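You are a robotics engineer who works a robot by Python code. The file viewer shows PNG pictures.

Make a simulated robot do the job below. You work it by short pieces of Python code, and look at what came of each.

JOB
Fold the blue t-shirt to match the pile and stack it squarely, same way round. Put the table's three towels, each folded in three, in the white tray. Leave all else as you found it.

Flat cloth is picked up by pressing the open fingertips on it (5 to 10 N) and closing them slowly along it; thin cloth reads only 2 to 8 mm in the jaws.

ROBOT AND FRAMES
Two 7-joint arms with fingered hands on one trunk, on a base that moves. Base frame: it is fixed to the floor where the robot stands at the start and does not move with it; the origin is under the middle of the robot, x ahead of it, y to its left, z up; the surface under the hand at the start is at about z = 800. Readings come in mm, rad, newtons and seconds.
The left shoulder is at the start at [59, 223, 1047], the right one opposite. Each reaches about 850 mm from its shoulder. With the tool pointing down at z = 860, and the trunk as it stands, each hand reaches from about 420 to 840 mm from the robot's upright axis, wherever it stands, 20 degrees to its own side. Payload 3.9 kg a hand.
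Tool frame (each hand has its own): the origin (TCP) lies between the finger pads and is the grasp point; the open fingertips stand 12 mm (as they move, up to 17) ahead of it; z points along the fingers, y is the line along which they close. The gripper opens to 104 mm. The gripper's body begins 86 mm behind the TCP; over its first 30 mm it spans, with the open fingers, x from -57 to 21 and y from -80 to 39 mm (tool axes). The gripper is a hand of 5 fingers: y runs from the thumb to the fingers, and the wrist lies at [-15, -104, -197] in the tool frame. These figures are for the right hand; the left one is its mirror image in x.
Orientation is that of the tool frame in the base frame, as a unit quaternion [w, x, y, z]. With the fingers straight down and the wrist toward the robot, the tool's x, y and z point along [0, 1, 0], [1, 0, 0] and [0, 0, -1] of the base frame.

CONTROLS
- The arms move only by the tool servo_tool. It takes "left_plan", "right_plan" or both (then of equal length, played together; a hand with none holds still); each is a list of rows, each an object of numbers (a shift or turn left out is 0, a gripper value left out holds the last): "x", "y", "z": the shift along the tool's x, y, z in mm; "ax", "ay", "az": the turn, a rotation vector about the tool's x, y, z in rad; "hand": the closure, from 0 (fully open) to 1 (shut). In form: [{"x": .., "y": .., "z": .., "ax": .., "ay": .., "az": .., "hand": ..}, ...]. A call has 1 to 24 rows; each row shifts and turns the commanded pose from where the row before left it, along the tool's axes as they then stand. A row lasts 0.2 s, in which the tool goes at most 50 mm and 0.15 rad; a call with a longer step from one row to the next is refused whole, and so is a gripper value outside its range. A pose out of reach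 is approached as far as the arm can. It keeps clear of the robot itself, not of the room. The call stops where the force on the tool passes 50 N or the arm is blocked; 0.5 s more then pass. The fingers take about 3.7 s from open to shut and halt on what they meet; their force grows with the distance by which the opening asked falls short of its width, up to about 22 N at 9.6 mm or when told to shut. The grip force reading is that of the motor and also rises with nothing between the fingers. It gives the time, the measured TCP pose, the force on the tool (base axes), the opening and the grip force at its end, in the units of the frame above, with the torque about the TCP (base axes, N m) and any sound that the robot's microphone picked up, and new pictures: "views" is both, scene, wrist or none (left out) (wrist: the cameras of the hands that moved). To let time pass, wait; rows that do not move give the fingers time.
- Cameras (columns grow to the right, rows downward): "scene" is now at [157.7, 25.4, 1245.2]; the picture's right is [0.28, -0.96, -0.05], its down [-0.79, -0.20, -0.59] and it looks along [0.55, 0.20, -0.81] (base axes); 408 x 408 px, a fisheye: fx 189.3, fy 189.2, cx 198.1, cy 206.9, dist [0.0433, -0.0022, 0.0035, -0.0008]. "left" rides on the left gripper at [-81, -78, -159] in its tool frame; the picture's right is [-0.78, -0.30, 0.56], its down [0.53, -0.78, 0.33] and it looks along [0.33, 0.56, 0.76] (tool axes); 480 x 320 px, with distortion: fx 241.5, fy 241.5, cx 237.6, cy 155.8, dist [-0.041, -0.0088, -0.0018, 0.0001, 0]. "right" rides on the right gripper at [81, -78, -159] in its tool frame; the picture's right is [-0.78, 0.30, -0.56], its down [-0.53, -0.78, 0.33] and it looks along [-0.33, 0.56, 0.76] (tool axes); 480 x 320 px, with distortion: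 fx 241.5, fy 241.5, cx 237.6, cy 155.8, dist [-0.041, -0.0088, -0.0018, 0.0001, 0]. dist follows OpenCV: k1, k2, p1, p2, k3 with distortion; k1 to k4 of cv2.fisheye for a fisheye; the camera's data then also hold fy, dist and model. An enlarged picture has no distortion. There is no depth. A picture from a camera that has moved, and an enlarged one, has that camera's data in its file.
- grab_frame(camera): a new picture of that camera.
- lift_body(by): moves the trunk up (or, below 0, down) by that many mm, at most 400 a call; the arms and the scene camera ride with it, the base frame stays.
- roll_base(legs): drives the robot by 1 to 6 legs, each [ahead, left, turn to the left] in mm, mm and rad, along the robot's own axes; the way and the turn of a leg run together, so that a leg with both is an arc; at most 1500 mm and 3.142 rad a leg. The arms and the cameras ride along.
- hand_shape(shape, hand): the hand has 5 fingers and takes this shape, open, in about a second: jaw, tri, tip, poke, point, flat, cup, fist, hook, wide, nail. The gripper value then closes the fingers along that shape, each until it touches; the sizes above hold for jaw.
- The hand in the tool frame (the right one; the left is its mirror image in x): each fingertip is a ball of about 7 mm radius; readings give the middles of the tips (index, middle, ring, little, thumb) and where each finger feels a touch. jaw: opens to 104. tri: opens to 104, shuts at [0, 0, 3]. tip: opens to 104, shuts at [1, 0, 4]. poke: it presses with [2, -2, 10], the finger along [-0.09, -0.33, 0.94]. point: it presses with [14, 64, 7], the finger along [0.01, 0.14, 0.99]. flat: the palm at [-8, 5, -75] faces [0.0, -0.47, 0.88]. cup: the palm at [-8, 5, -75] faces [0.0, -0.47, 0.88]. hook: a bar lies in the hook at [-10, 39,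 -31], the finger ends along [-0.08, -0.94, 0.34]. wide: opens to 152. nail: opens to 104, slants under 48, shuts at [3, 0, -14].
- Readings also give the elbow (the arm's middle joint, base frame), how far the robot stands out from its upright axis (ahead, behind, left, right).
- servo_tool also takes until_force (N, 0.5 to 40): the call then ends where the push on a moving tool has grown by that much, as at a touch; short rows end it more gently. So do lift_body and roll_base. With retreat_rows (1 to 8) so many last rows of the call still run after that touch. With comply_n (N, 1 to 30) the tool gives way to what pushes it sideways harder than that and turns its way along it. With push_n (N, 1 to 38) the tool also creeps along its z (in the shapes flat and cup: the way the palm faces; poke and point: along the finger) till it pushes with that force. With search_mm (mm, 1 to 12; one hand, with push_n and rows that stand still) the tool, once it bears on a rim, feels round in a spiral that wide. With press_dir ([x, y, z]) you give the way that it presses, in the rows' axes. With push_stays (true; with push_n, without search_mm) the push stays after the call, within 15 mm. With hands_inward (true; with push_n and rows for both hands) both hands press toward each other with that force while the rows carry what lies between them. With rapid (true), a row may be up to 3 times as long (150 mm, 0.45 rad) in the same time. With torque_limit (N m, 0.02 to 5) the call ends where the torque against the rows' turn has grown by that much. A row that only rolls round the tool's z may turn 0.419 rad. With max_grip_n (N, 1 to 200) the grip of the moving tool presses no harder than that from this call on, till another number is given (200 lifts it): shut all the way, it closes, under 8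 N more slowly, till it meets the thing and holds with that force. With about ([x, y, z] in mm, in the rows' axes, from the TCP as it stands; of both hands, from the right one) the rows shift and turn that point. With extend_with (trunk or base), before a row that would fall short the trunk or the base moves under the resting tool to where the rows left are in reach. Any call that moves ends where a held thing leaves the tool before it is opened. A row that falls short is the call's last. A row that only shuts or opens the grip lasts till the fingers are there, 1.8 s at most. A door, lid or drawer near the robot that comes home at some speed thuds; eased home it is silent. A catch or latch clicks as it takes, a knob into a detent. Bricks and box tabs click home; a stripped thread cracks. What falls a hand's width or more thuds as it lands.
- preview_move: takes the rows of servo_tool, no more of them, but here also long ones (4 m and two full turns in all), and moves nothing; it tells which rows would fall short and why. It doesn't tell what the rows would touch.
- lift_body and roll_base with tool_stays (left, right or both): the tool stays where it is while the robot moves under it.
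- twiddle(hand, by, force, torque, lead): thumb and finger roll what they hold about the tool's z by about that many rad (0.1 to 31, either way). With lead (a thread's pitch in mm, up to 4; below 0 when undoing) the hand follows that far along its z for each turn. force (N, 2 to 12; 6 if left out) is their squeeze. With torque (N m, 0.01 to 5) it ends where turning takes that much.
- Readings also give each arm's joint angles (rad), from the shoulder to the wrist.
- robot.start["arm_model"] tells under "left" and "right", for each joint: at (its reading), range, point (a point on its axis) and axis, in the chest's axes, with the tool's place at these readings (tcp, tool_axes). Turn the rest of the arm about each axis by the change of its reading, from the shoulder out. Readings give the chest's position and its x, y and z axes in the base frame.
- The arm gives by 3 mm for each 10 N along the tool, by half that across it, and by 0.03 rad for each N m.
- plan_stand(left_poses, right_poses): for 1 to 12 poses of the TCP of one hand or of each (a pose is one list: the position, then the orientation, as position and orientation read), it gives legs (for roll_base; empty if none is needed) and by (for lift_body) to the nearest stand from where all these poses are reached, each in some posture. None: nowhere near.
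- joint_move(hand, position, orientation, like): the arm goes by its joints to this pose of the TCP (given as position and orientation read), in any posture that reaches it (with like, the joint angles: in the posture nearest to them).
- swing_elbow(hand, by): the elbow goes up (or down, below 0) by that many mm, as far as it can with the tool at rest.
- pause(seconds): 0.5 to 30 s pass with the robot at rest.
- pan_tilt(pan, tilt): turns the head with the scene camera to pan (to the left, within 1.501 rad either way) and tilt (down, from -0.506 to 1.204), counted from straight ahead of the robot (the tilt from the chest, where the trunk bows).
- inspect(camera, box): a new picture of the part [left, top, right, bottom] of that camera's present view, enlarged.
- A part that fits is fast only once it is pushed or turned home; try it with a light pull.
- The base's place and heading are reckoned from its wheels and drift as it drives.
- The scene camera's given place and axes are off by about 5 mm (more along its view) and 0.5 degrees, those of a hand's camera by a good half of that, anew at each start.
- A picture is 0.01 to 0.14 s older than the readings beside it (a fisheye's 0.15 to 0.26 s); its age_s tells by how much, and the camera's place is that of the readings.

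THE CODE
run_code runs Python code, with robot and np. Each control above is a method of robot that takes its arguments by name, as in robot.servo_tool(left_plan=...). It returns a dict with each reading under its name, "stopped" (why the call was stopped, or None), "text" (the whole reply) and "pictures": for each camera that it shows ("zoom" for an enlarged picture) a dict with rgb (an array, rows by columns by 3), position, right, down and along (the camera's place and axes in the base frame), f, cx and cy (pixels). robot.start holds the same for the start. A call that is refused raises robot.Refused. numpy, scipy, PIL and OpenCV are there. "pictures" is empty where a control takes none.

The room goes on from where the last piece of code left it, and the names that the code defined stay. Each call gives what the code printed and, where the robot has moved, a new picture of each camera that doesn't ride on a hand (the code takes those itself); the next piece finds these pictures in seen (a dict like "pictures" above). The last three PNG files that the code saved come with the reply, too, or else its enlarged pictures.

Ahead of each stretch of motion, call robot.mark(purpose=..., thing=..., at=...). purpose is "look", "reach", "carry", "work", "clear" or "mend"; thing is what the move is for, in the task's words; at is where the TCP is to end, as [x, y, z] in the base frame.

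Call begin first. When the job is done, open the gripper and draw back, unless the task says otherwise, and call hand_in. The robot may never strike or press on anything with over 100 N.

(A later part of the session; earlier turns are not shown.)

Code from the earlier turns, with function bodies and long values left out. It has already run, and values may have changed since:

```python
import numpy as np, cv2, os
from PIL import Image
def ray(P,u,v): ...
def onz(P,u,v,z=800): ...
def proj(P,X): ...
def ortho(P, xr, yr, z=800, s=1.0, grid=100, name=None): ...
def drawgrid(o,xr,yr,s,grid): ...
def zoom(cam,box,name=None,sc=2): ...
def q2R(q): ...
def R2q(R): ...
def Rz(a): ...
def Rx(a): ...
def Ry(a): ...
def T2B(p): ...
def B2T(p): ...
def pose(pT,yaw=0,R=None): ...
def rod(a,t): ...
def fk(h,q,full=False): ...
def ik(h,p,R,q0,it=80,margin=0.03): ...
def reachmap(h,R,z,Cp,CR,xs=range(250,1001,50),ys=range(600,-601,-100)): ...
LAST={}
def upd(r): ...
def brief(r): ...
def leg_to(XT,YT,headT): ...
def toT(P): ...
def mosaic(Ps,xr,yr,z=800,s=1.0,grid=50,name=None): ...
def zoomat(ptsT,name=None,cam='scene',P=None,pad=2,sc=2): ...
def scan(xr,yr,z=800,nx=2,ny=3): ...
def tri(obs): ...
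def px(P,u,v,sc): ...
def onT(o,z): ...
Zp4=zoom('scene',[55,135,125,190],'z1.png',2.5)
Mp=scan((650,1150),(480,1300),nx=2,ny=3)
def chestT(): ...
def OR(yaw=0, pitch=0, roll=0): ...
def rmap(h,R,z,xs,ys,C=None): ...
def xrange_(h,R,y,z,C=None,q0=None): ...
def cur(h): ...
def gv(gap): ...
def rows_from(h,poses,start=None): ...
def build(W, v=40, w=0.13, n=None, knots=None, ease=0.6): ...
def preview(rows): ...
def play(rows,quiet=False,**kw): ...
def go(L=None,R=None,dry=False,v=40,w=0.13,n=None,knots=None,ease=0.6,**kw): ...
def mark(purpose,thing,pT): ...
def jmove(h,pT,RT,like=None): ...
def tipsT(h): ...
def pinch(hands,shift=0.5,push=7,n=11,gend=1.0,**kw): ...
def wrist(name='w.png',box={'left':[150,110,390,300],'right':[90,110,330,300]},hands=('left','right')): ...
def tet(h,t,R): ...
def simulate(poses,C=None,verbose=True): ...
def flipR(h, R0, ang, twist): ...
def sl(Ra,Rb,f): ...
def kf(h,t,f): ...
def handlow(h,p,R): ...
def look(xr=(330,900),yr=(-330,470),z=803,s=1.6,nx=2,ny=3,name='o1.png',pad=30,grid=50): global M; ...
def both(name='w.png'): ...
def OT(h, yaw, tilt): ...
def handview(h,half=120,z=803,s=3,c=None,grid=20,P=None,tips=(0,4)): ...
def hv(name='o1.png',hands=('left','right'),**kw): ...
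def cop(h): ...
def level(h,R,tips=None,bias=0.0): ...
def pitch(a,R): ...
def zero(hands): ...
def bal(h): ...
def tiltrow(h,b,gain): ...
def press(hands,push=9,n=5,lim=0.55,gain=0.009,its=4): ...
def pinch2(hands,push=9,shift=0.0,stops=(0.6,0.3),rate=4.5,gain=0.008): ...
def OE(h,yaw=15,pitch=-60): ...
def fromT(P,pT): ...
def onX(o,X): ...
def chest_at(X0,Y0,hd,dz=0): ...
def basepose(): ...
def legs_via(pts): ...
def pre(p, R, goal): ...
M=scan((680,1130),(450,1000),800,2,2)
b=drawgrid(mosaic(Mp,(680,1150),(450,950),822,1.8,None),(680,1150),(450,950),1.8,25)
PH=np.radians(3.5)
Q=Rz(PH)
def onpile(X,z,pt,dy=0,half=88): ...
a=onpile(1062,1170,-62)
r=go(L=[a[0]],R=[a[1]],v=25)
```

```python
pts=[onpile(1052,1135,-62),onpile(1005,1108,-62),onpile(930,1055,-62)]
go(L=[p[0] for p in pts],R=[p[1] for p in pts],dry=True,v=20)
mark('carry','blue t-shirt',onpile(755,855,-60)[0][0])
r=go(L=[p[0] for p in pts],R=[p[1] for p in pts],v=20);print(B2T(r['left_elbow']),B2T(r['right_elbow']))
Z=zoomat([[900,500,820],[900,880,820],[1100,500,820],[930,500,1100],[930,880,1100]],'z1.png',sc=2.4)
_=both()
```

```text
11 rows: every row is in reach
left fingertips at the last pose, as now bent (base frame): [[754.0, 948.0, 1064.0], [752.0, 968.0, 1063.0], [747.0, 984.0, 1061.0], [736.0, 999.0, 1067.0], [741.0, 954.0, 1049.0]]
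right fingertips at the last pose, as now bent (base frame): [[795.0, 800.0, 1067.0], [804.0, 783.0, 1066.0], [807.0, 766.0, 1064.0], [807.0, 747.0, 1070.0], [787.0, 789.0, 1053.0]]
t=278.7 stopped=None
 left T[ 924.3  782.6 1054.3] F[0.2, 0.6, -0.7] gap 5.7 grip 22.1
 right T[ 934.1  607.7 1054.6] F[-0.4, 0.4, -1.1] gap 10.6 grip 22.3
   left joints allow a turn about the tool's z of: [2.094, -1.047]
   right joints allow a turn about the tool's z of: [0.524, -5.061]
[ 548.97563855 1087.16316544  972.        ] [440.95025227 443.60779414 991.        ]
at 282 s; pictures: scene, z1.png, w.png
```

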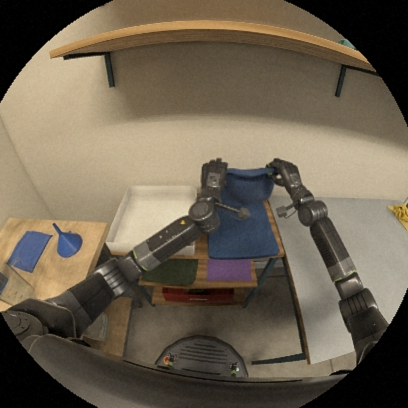

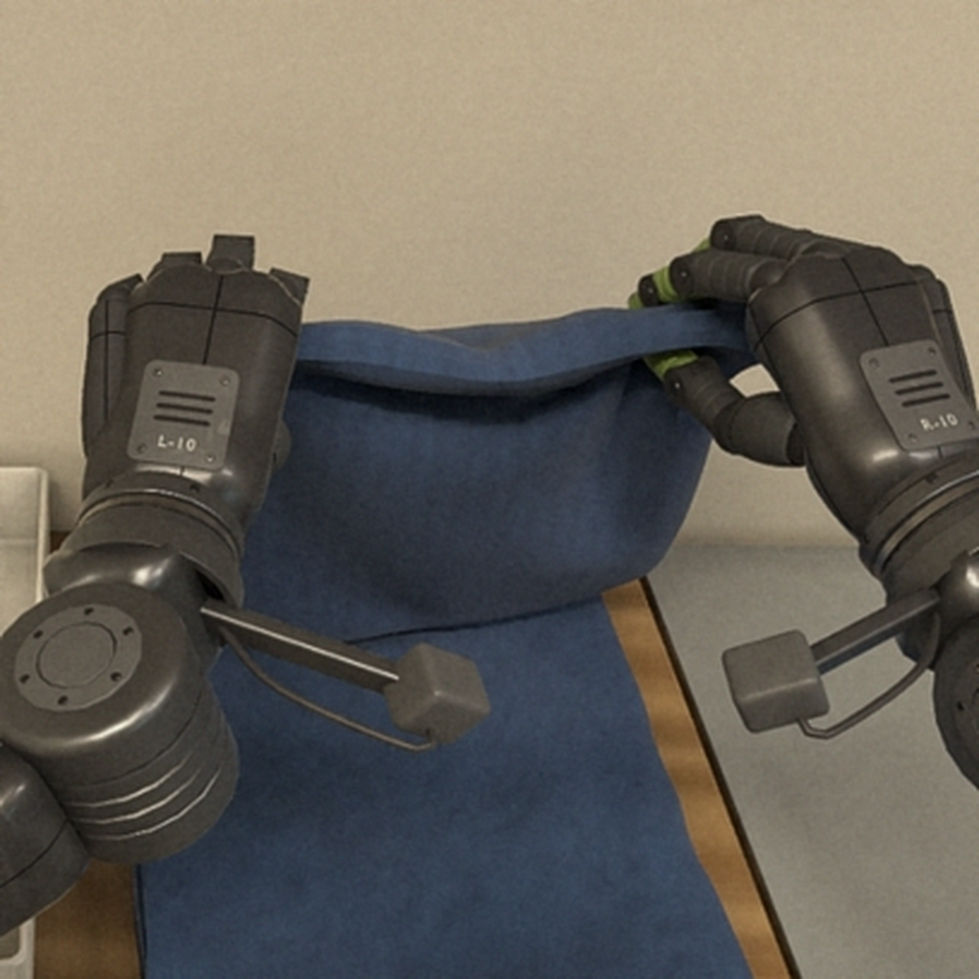

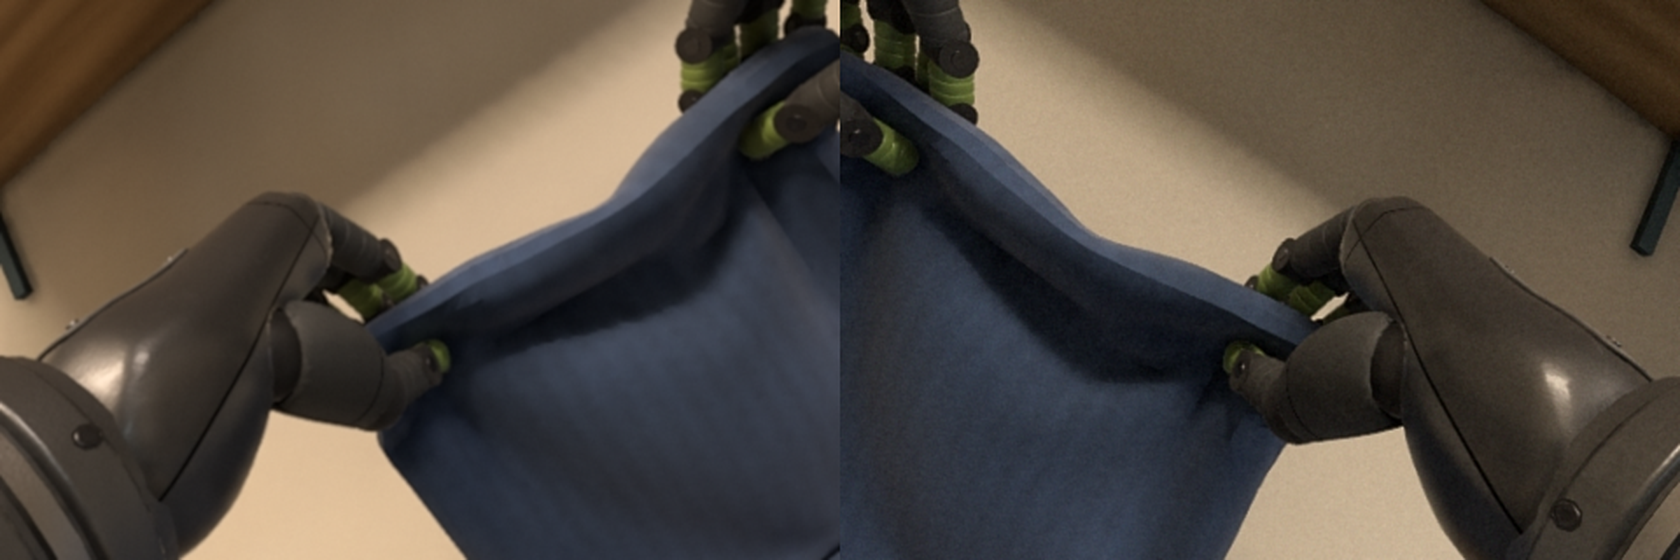

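```python
pts=[onpile(850,975,-62),onpile(785,905,-61),onpile(750,866,-60)]
go(L=[p[0] for p in pts],R=[p[1] for p in pts],dry=True,v=20)
r=go(L=[p[0] for p in pts[:2]],R=[p[1] for p in pts[:2]],v=22);print(B2T(r['left_elbow']),B2T(r['right_elbow']))
if B2T(r['left_elbow'])[1]<1120 and not r['stopped']:
    r=go(L=[pts[2][0]],R=[pts[2][1]],v=15);print(B2T(r['left_elbow']),B2T(r['right_elbow']))
look(xr=(690,1110),yr=(490,900),z=840,s=2.2,nx=2,ny=2,grid=25)
Z=zoomat([[700,500,820],[700,880,820],[1100,500,860],[1100,880,860]],'z1.png',sc=2.4)
```

```text
15 rows: every row is in reach
left fingertips at the last pose, as now bent (base frame): [[581.0, 900.0, 874.0], [580.0, 920.0, 873.0], [575.0, 936.0, 871.0], [564.0, 951.0, 878.0], [569.0, 906.0, 860.0]]
right fingertips at the last pose, as now bent (base frame): [[624.0, 751.0, 878.0], [632.0, 734.0, 876.0], [636.0, 717.0, 875.0], [635.0, 699.0, 882.0], [615.0, 740.0, 864.0]]
t=286.7 stopped=None
 left T[780.8 773.3 904.9] F[0.3, 0.2, -0.5] gap 5.7 grip 22.4
 right T[792.1 596.3 905.3] F[-0.6, 0.1, -0.6] gap 10.6 grip 21.5
   left joints allow a turn about the tool's z of: [3.665, -0.873]
   right joints allow a turn about the tool's z of: [0.698, -4.538]
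[ 440.3611412  1110.05183001  906.        ] [297.2029246  425.86784524 946.        ]
t=288.5 stopped=None
 left T[744.4 771.8 866. ] F[0.8, 0.9, -0.2] gap 5.7 grip 21.8
 right T[755.1 596.1 866.4] F[-0.2, 0.3, -0.6] gap 10.6 grip 22.3
   left joints allow a turn about the tool's z of: [3.491, -0.873]
   right joints allow a turn about the tool's z of: [0.698, -4.363]
[ 415.07359983 1111.29289871  897.        ] [269.49344494 420.46555523 949.        ]
at 289 s; pictures: scene, o1.png, z1.png
```

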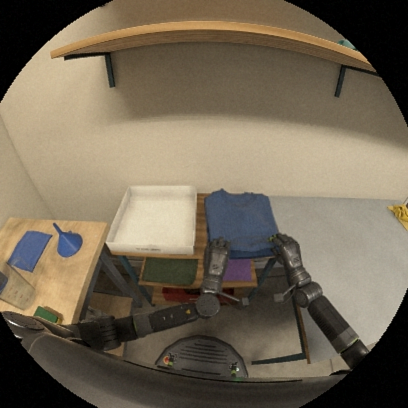

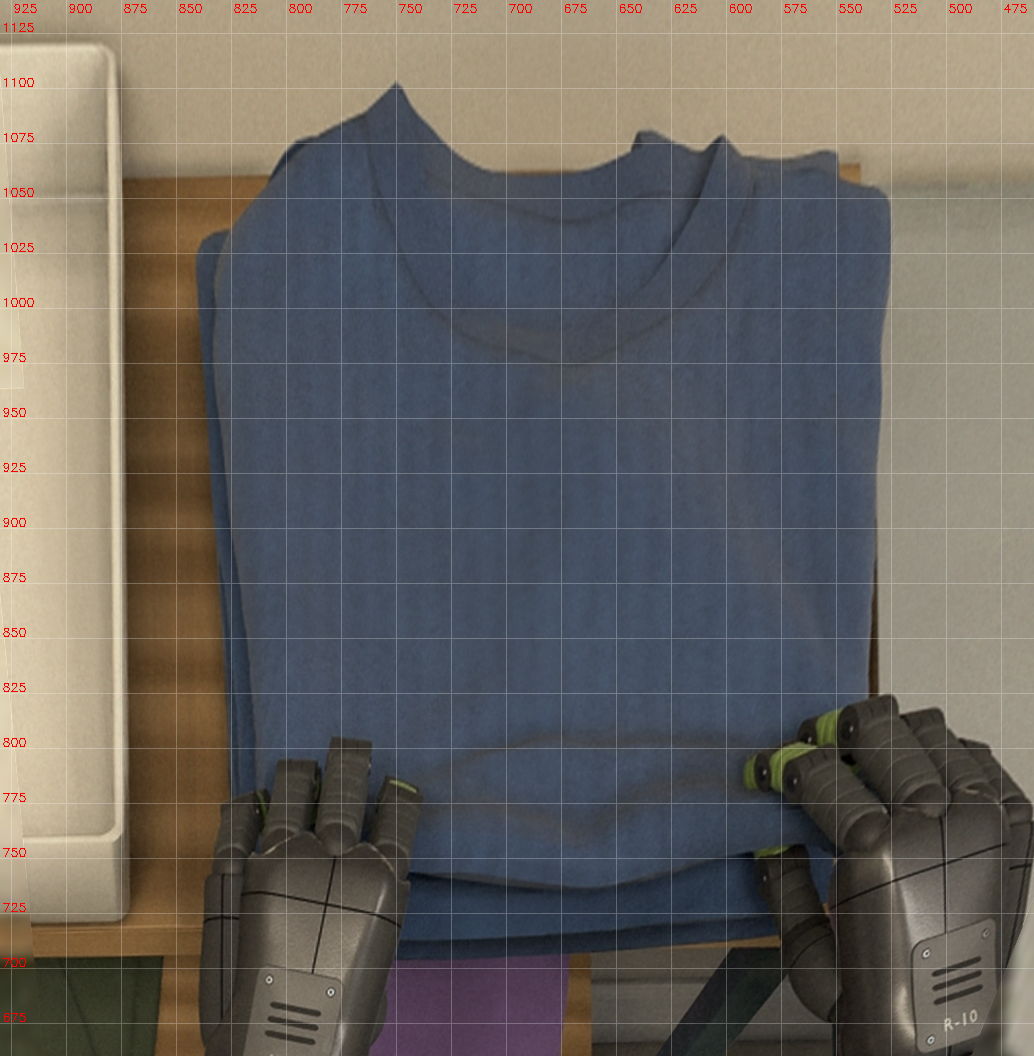

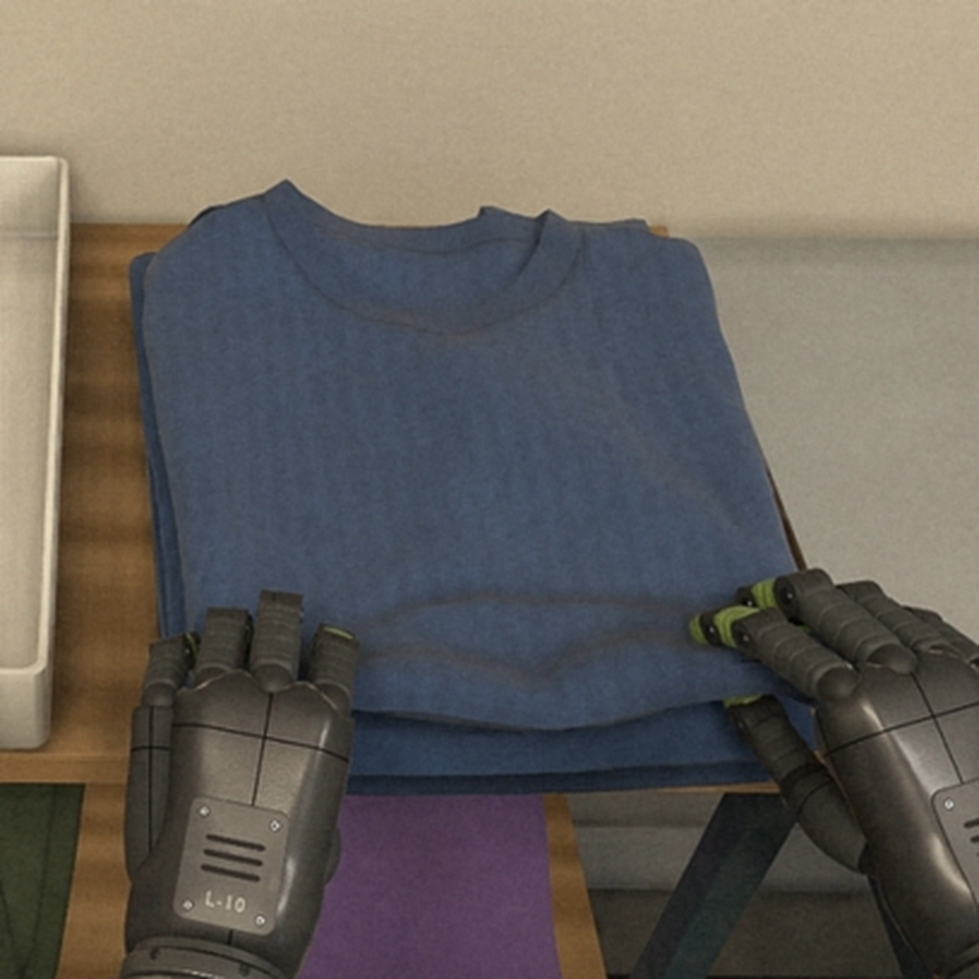

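```python
PLa,PRa=both()
Za=zoomat([[980,760,820],[980,880,820],[1110,760,900],[1110,880,900]],'z1.png',sc=2.2)
Zb=zoomat([[980,490,820],[980,640,820],[1110,490,900],[1110,640,900]],'z2.png',sc=2.2)
```

```text
at 289 s; pictures: w.png, z1.png, z2.png
```

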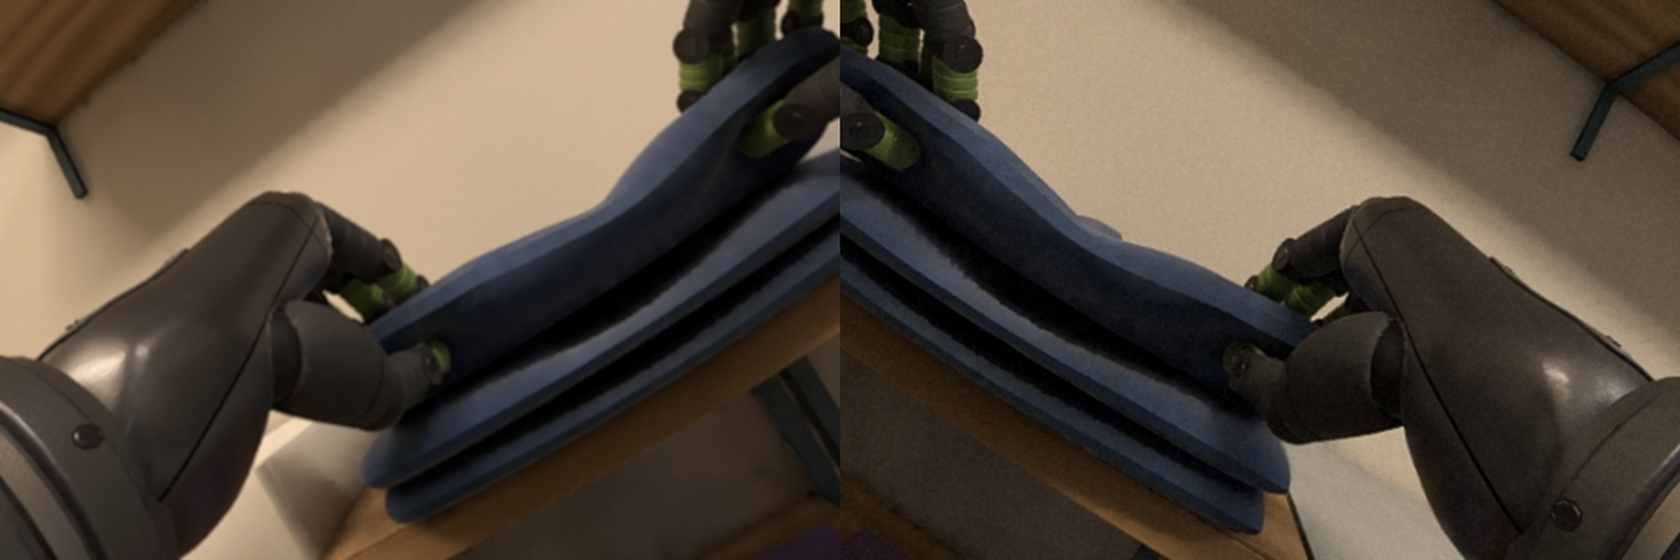

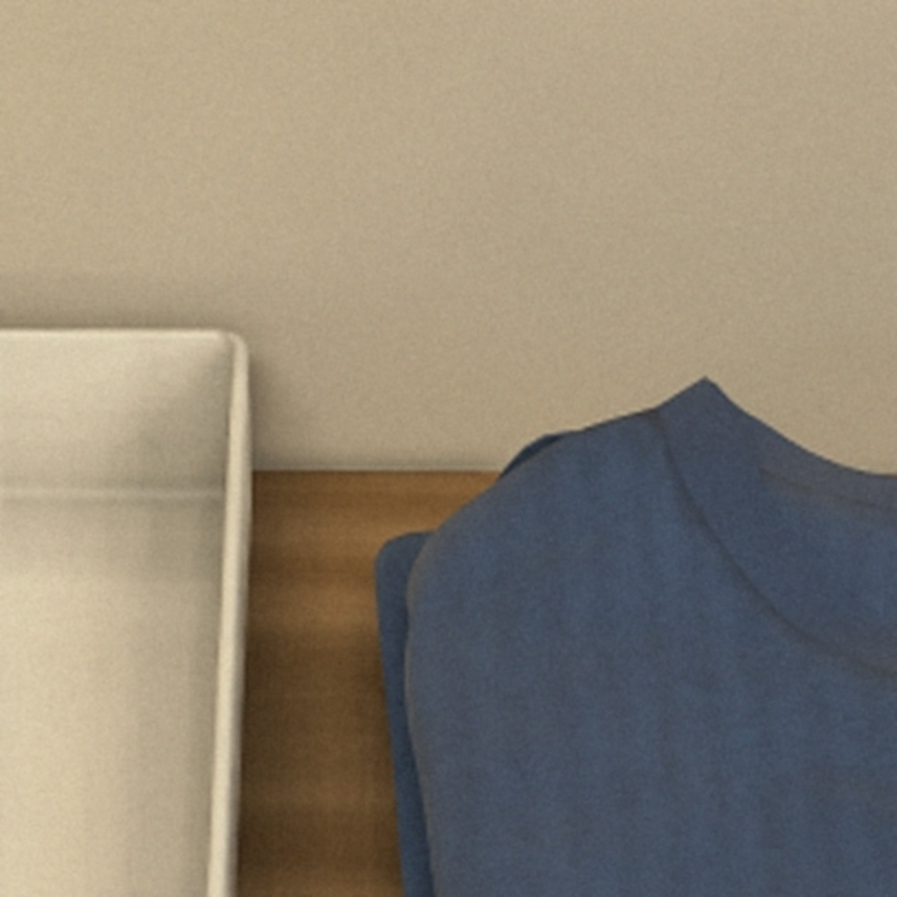

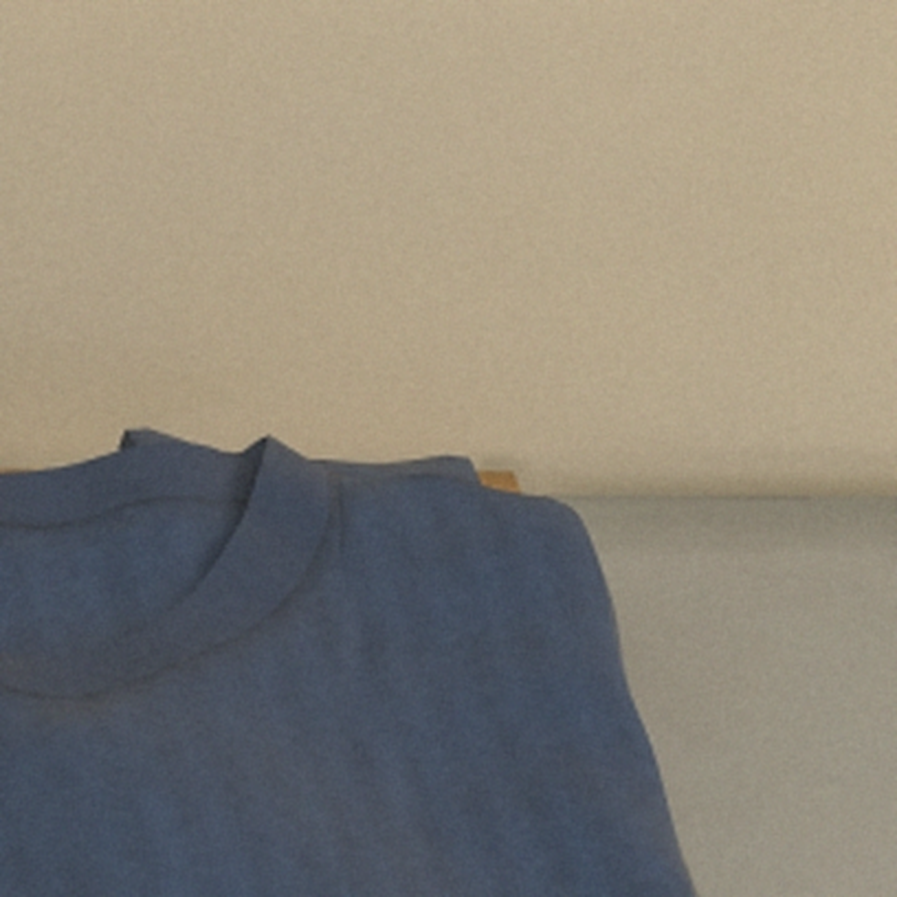

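```python
Pm=Mp[0]
print('pile FR',tri([px(PRa,1288-840,487,1.75),fromT(Pm,[743,553,822])]),'FL',tri([px(PLa,363,470,1.75),fromT(Pm,[742,828,822])]))
print('pile FR (now)',onX(px(PRa,1288-840,487,1.75),742),'FL',onX(px(PLa,363,470,1.75),730),'mid top',onX(px(PRa,1060-840,350,1.75),750))
pl,Rl=cur('left');pr,Rr=cur('right');c=(pl+pr)/2;Q=Rz(np.radians(3.0))
d=np.array([11,6,-10.])
mark('carry','blue t-shirt',c+d+Q@(pl-c))
r=go(L=[(c+d+Q@(pl-c),Q@Rl)],R=[(c+d+Q@(pr-c),Q@Rr)],v=5,w=0.015)
look(xr=(690,1110),yr=(490,900),z=855,s=2.2,nx=2,ny=2,grid=25)
PLa,PRa=both()
```

```text
pile FR (array([741.3, 552.6, 825.8]), [2.3, 2.3]) FL (array([723.1, 812.5, 837.2]), [1.7, 1.7])
pile FR (now) [742. 554. 828.] FL [730. 818. 836.] mid top [750. 667. 824.]
t=290.8 stopped=None
 left T[750.2 776.8 855.7] F[0.1, 0.2, 0.7] gap 5.7 grip 22.4
 right T[770.3 603.  856.3] F[-1.2, -0.3, 0.3] gap 10.6 grip 21.7
   left joints allow a turn about the tool's z of: [5.411, -0.873]
   right joints allow a turn about the tool's z of: [0.698, -4.363]
at 292 s; pictures: scene, o1.png, w.png
```

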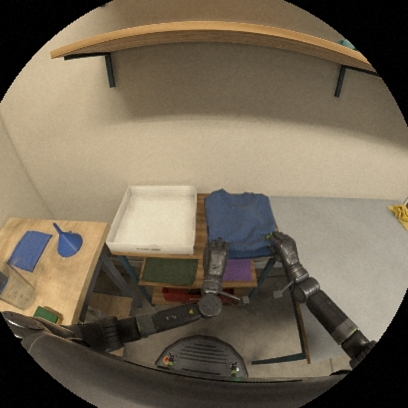

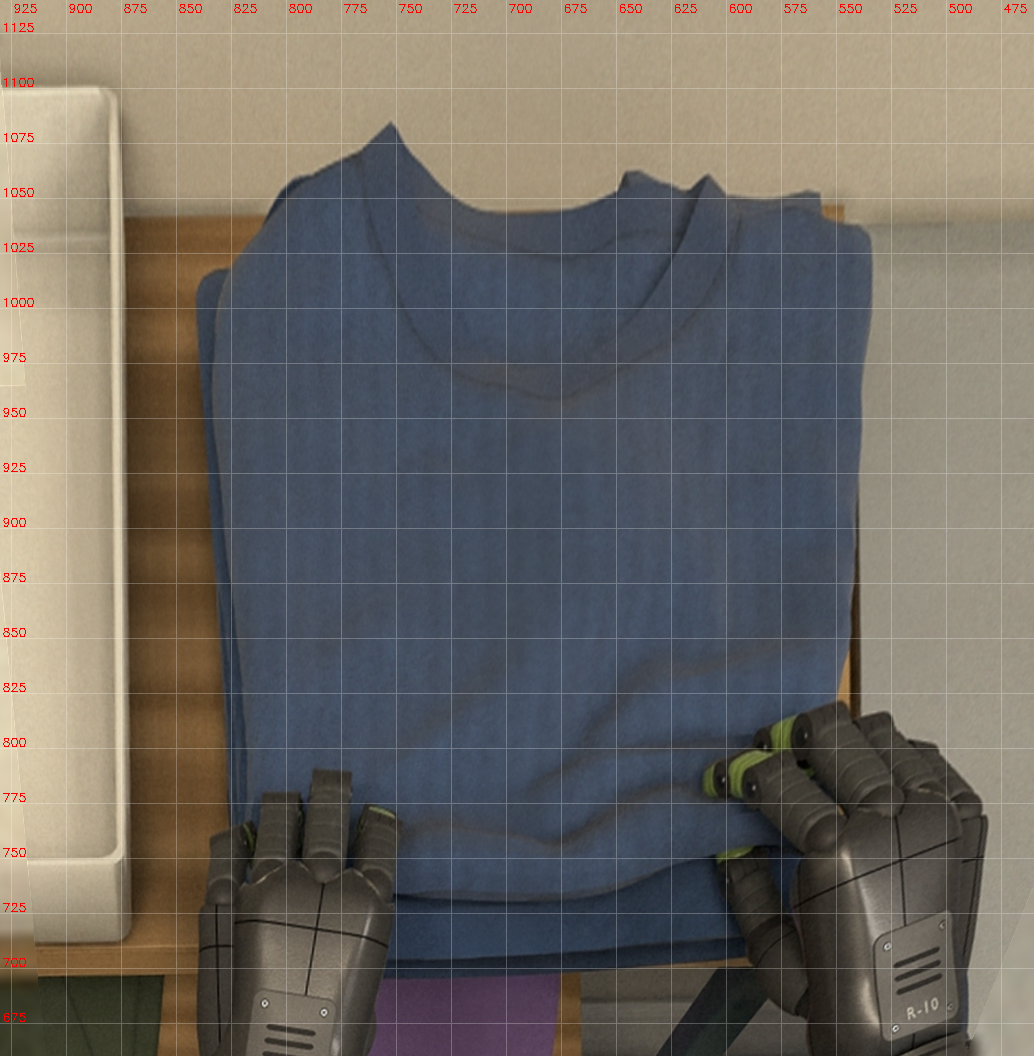

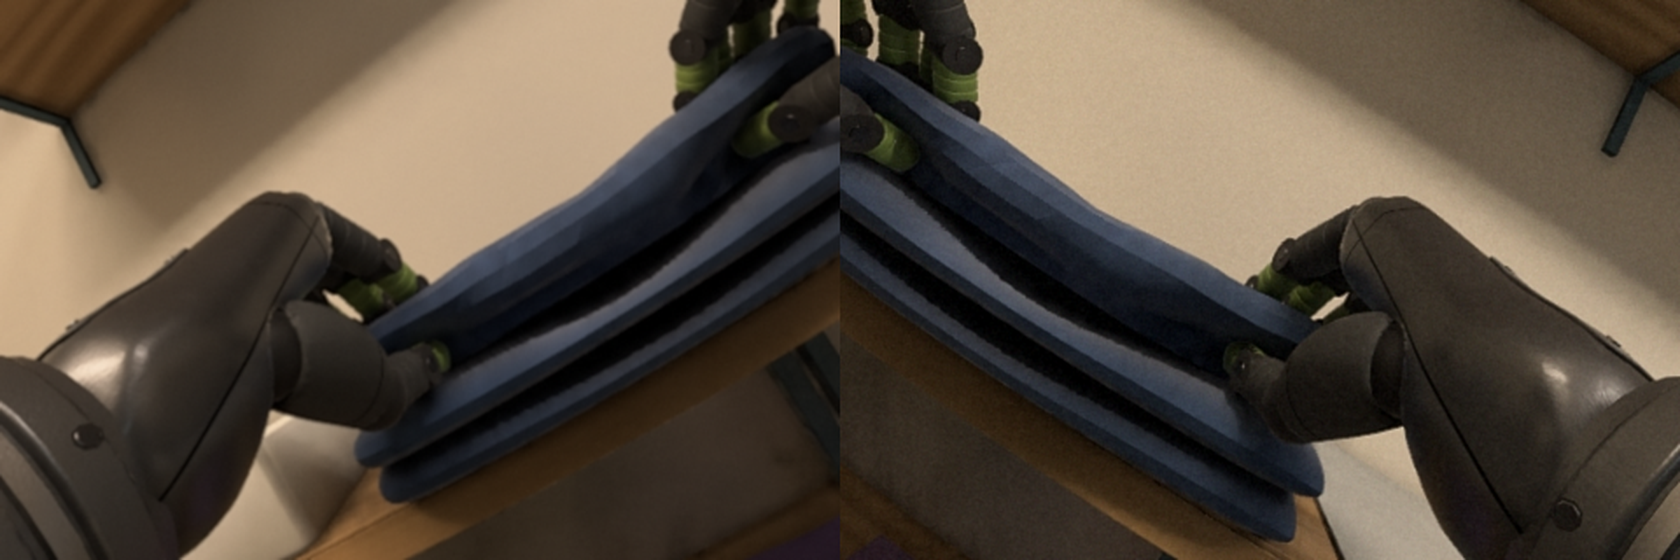

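```python
pl,Rl=cur('left');pr,Rr=cur('right')
l0=pl+[0,0,1];r0=pr+[-7,0,0]
l1=l0+Rl[:,1]*14;r1=r0+Rr[:,1]*12
mark('clear','blue t-shirt',l1+[-75,0,0])
r=go(L=[(l0,None),(l1,None,gv(36)),(l1+[-35,0,-2],None,gv(40)),(l1+[-80,0,5],None,gv(40))],R=[(r0,None),(r1,None,gv(36)),(r1+[-35,0,-2],None,gv(40)),(r1+[-80,0,5],None,gv(40))],v=12)
print(B2T(r['left_elbow']))
look(xr=(690,1110),yr=(490,900),z=855,s=2.2,nx=2,ny=2,grid=25)
Zq=zoomat([[700,500,820],[700,880,820],[1100,500,860],[1100,880,860]],'z1.png',sc=2.4)
PLa,PRa=both()
```

```text
t=296.7 stopped=None
 left T[678.2 775.8 873.4] F[0.0, 1.0, 0.1] gap 38.8 grip 0.1
 right T[689.2 605.2 871.3] F[-0.3, 0.2, -0.3] gap 39.1 grip 0.0
   left joints allow a turn about the tool's z of: [4.887, -0.698]
   right joints allow a turn about the tool's z of: [0.698, -4.189]
[ 373.92371052 1114.85472538  889.        ]
at 297 s; pictures: scene, o1.png, z1.png, w.png
```

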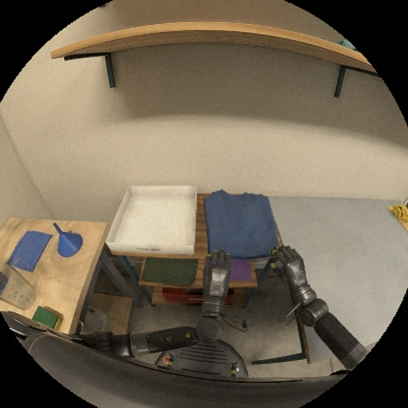

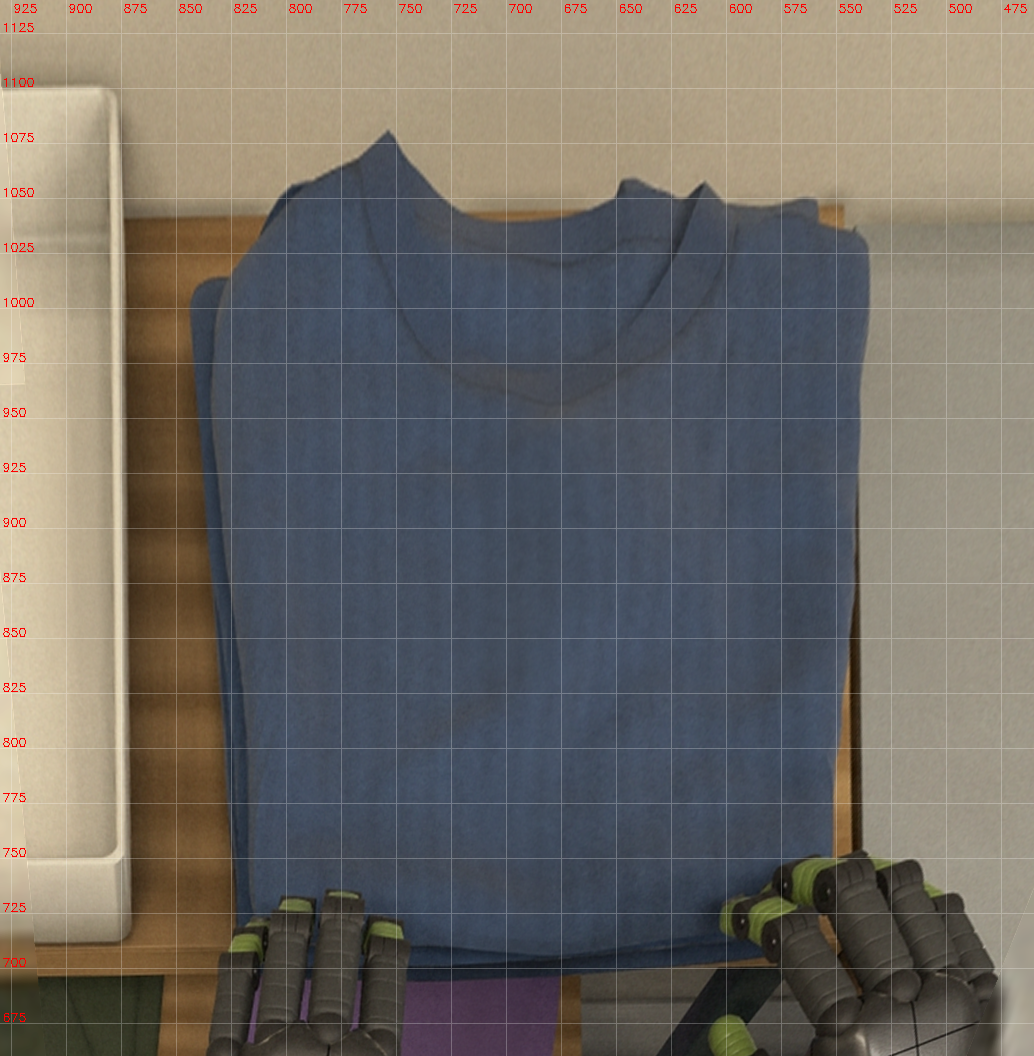

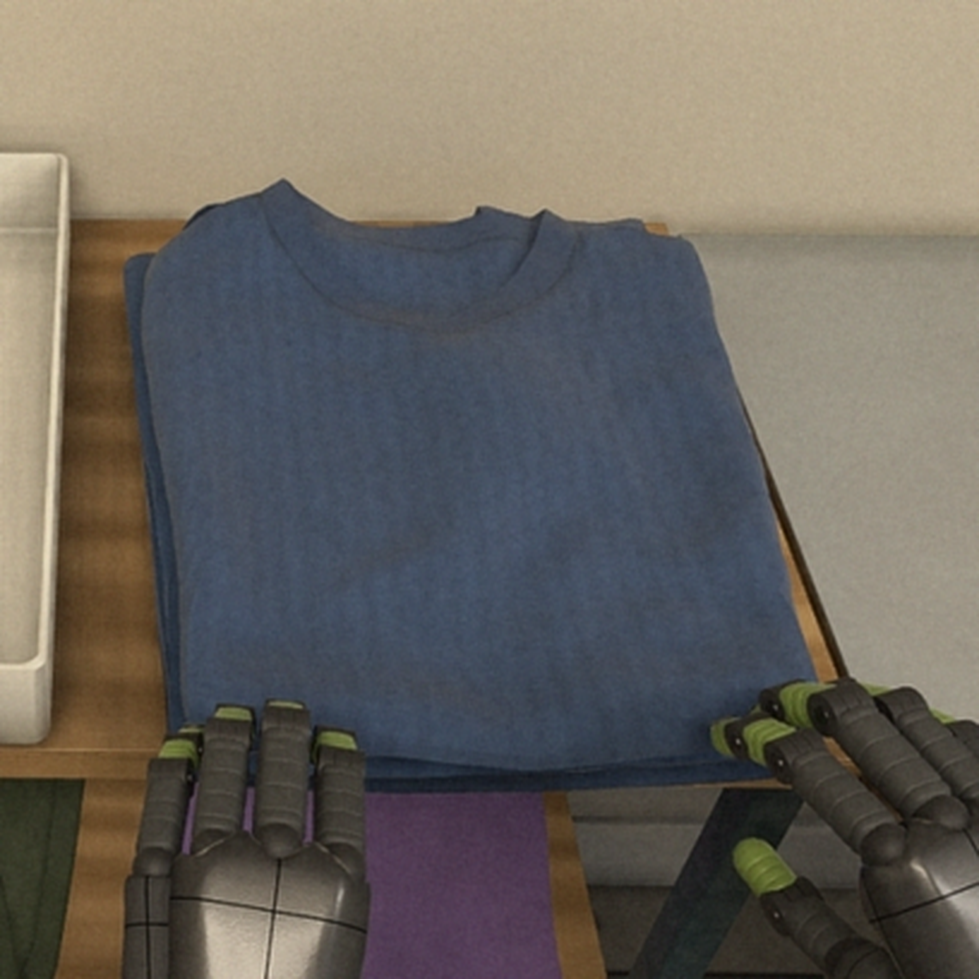

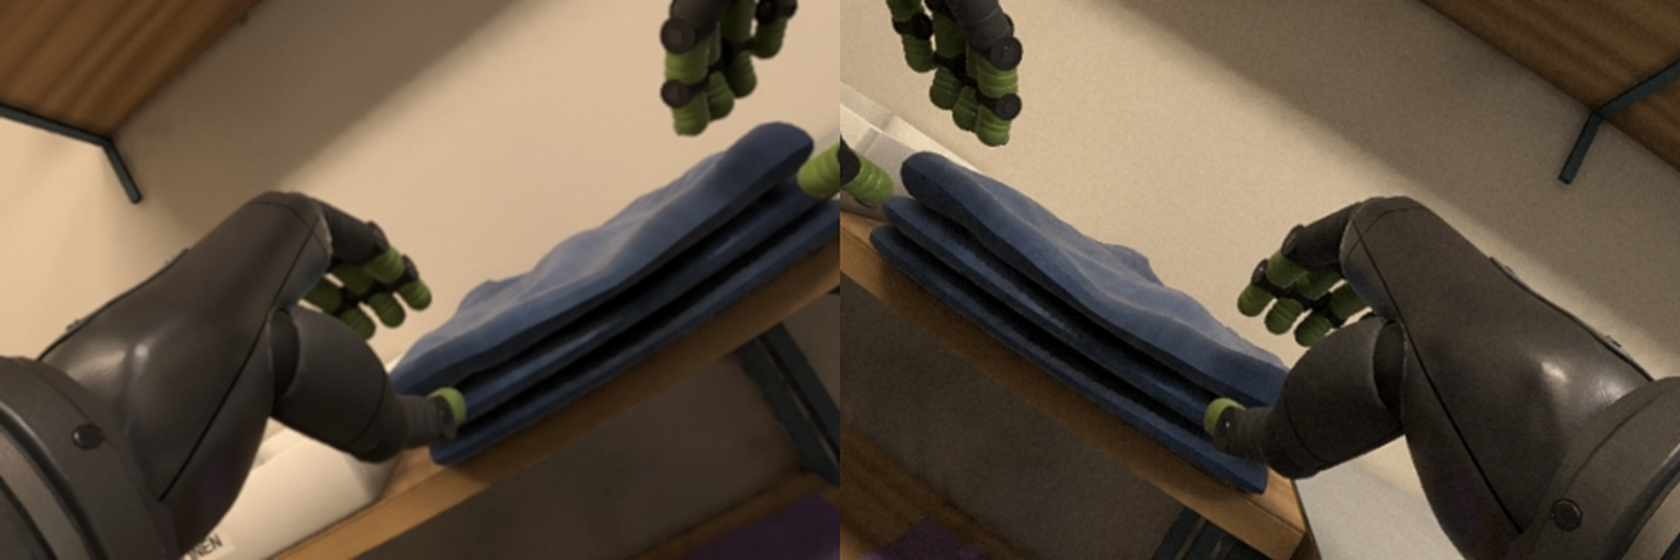

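```python
Mt=scan((700,1130),(850,1260),850,2,2)
Zt=zoomat([[720,850,800],[720,1260,800],[1110,850,880],[1110,1260,880]],'z1.png',sc=2.2)
a=drawgrid(mosaic(Mt,(680,1150),(820,1300),870,1.8,None),(680,1150),(820,1300),1.8,25)
b=drawgrid(mosaic(Mt,(680,1150),(820,1300),803,1.8,None),(680,1150),(820,1300),1.8,25)
Image.fromarray(np.hstack([a,b])).save('o1.png')
Pm=Mt[0]
print(tri([px(Zp4,667,668,2.5),fromT(Pm,[750,876,855])]),tri([px(Zp4,958,395,2.5),fromT(Pm,[1100,878,855])]))
```

```text
(array([752.9, 875.2, 854. ]), [2.0, 2.0]) (array([1108.7,  877.7,  850.5]), [1.8, 1.8])
at 297 s; pictures: z1.png, o1.png
```

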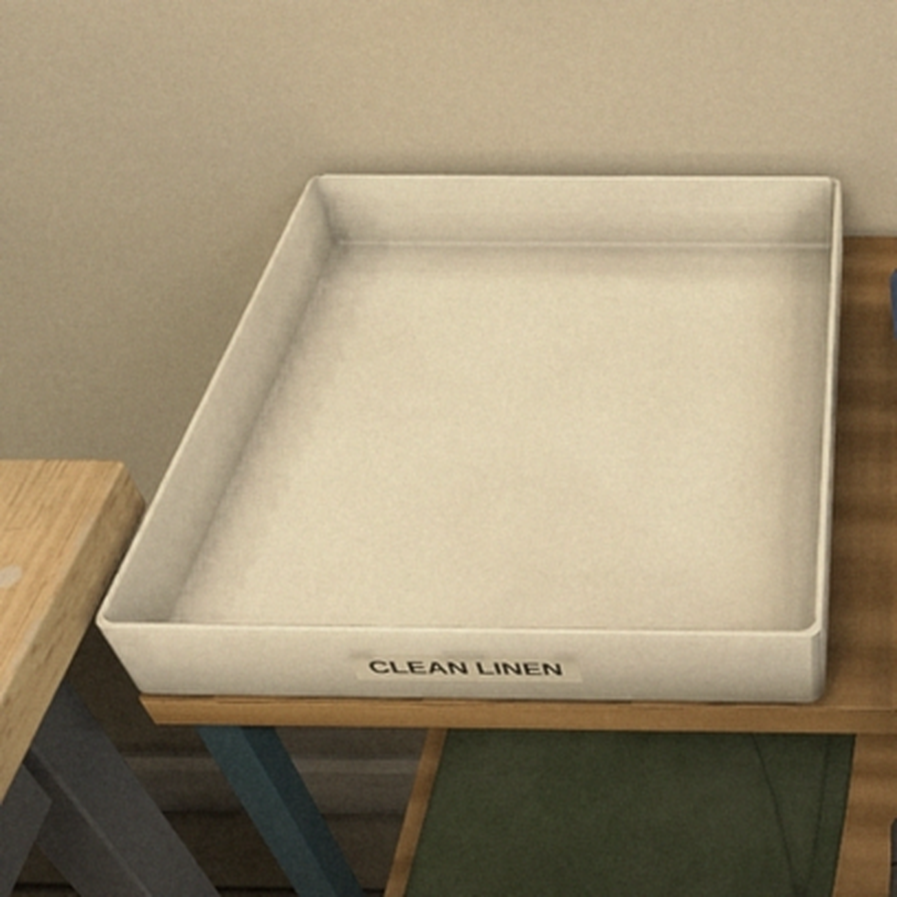

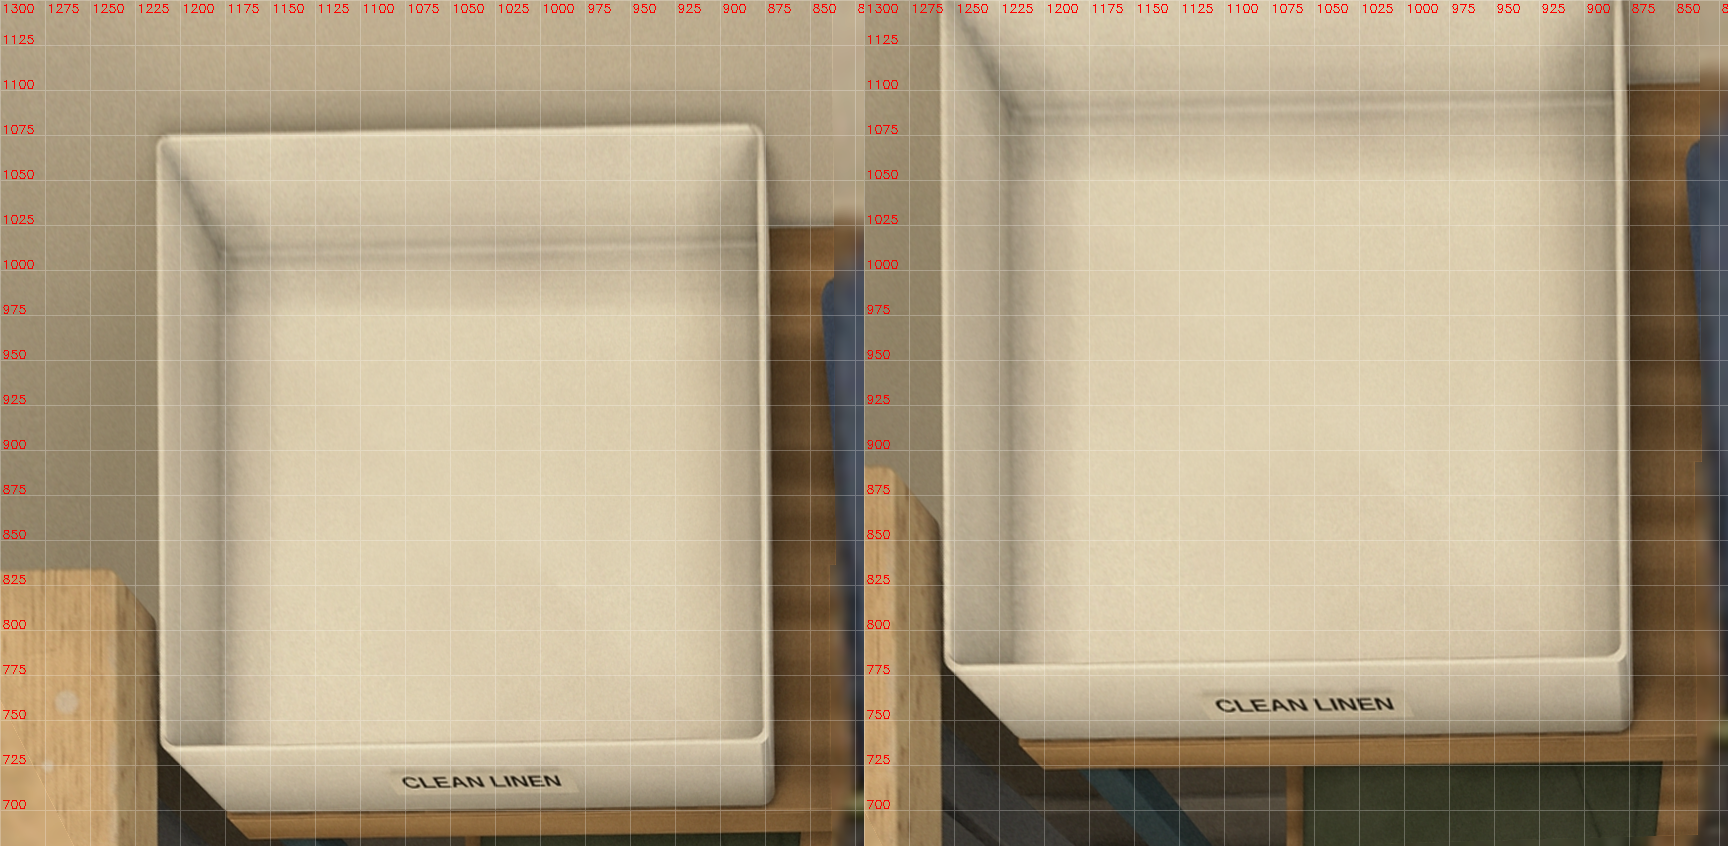

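```python
b,h=basepose();Q=Rz(h)
def rel(x,y,z): 
    b,h=basepose();return b+Rz(h)@np.array([x,y,z],float)
def relR(R): return Rz(basepose()[1])@R
Lw=[(rel(385,-10,930),None),(rel(420,120,990),relR(OR(-25,-25)),gv(55))];Rw=[(rel(420,-185,930),None),(rel(420,-170,990),relR(OR(25,-25)),gv(55))]
go(L=Lw,R=Rw,dry=True)
rows,poses,_=build({'left':Lw,'right':Rw});simulate(poses)
mark('clear','blue t-shirt',Lw[-1][0])
r=brief(robot.roll_base(legs=legs_via([(-40,820,-3)])))
Lw=[(rel(385,-10,930),None),(rel(420,120,990),relR(OR(-25,-25)),gv(55))];Rw=[(rel(420,-185,930),None),(rel(420,-170,990),relR(OR(25,-25)),gv(55))]
Mside=scan((700,1110),(500,900),850,1,1)
Image.fromarray(Mside[1]['rgb']).resize((900,900),Image.LANCZOS).save('z1.png')
```

```text
9 rows: every row is in reach
left fingertips at the last pose, as now bent (base frame): [[532.0, 1028.0, 996.0], [537.0, 1044.0, 999.0], [540.0, 1060.0, 1006.0], [541.0, 1073.0, 1020.0], [486.0, 1053.0, 977.0]]
right fingertips at the last pose, as now bent (base frame): [[556.0, 773.0, 996.0], [564.0, 758.0, 999.0], [570.0, 743.0, 1005.0], [573.0, 732.0, 1020.0], [515.0, 740.0, 977.0]]
left max err 0.2 0.000 min elbow z 890 min wrist z 901 end elbow [ 470. 1238.  979.] end wrist [ 558.  992. 1131.] q [ 0.47  0.67 -0.65  2.42  0.24 -1.37  0.52]
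right max err 0.1 0.000 min elbow z 899 min wrist z 898 end elbow [326. 510. 904.] end wrist [ 511.  589. 1131.] q [ 0.18  0.32 -0.16  2.43  0.33 -1.44 -0.04]
t=299.1 stopped=None
 left T[370.5 780.9 873. ] F[0.0, 0.8, 0.2] gap 38.8 grip 0.0
 right T[394.  611.  870.7] F[-0.4, 0.4, -0.5] gap 39.1 grip 0.1
at 299 s; pictures: scene, z1.png
```

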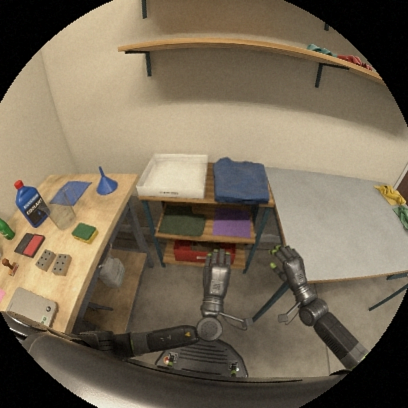

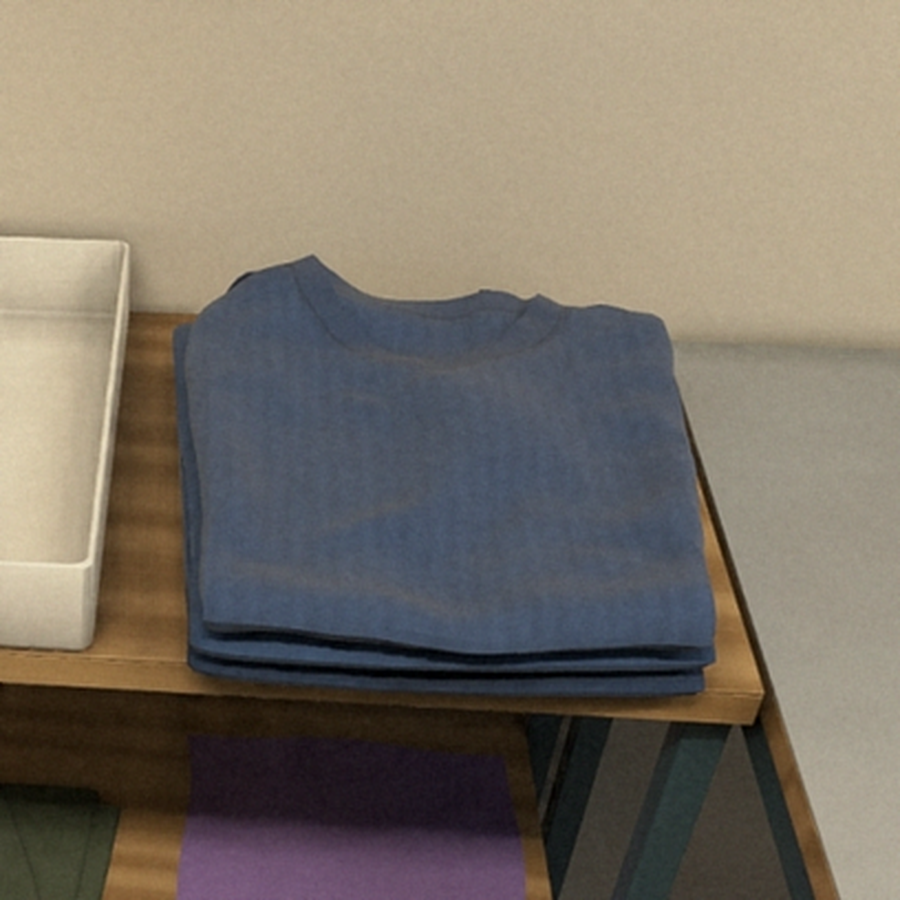

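```python
Zr=Mside[1];sc=900/Zr['rgb'].shape[1]
for n,a,b in[('collar L',(312,256),(283,181)),('collar R',(541,296),(546,210)),('neck',(440,372),(448,331)),('shoulder R',(660,320),(694,243)),('pile BL',(176,328),(127,258)),('fold mid',(500,655),(555,770))]:
    print(n,tri([px(Zr,*a,sc),px(Zq,*b,2.4)]))
mark('reach','towels',[557,-387,900])
r=brief(robot.roll_base(legs=legs_via([(-60,-110,0)])))
r=upd(robot.pan_tilt(pan=-0.45,tilt=0.8))
Image.fromarray(r['pictures']['scene']['rgb']).resize((1224,1224),Image.LANCZOS).save('s1.png');S3=r['pictures']['scene']
look(xr=(320,1120),yr=(-720,-330),z=810,s=2,nx=3,ny=2)
```

```text
collar L (array([1039.3,  759.9,  885.7]), [1.0, 1.0])
collar R (array([1048.6,  613.2,  861. ]), [1.0, 1.0])
neck (array([944.5, 682.6, 866.8]), [2.0, 2.0])
shoulder R (array([1007.9,  547.1,  872.7]), [2.5, 2.5])
pile BL (array([1038.4,  842.3,  829.9]), [0.7, 0.7])
fold mid (array([705.7, 668.4, 855.5]), [0.3, 0.3])
t=304.2 stopped=None
 left T[ 346.3 -114.1  873.6] F[0.2, 0.1, 0.0] gap 38.8 grip 0.1
 right T[ 377.6 -282.8  871.4] F[-0.7, -0.2, -0.5] gap 39.1 grip 0.0
at 306 s; pictures: scene, s1.png, o1.png
```

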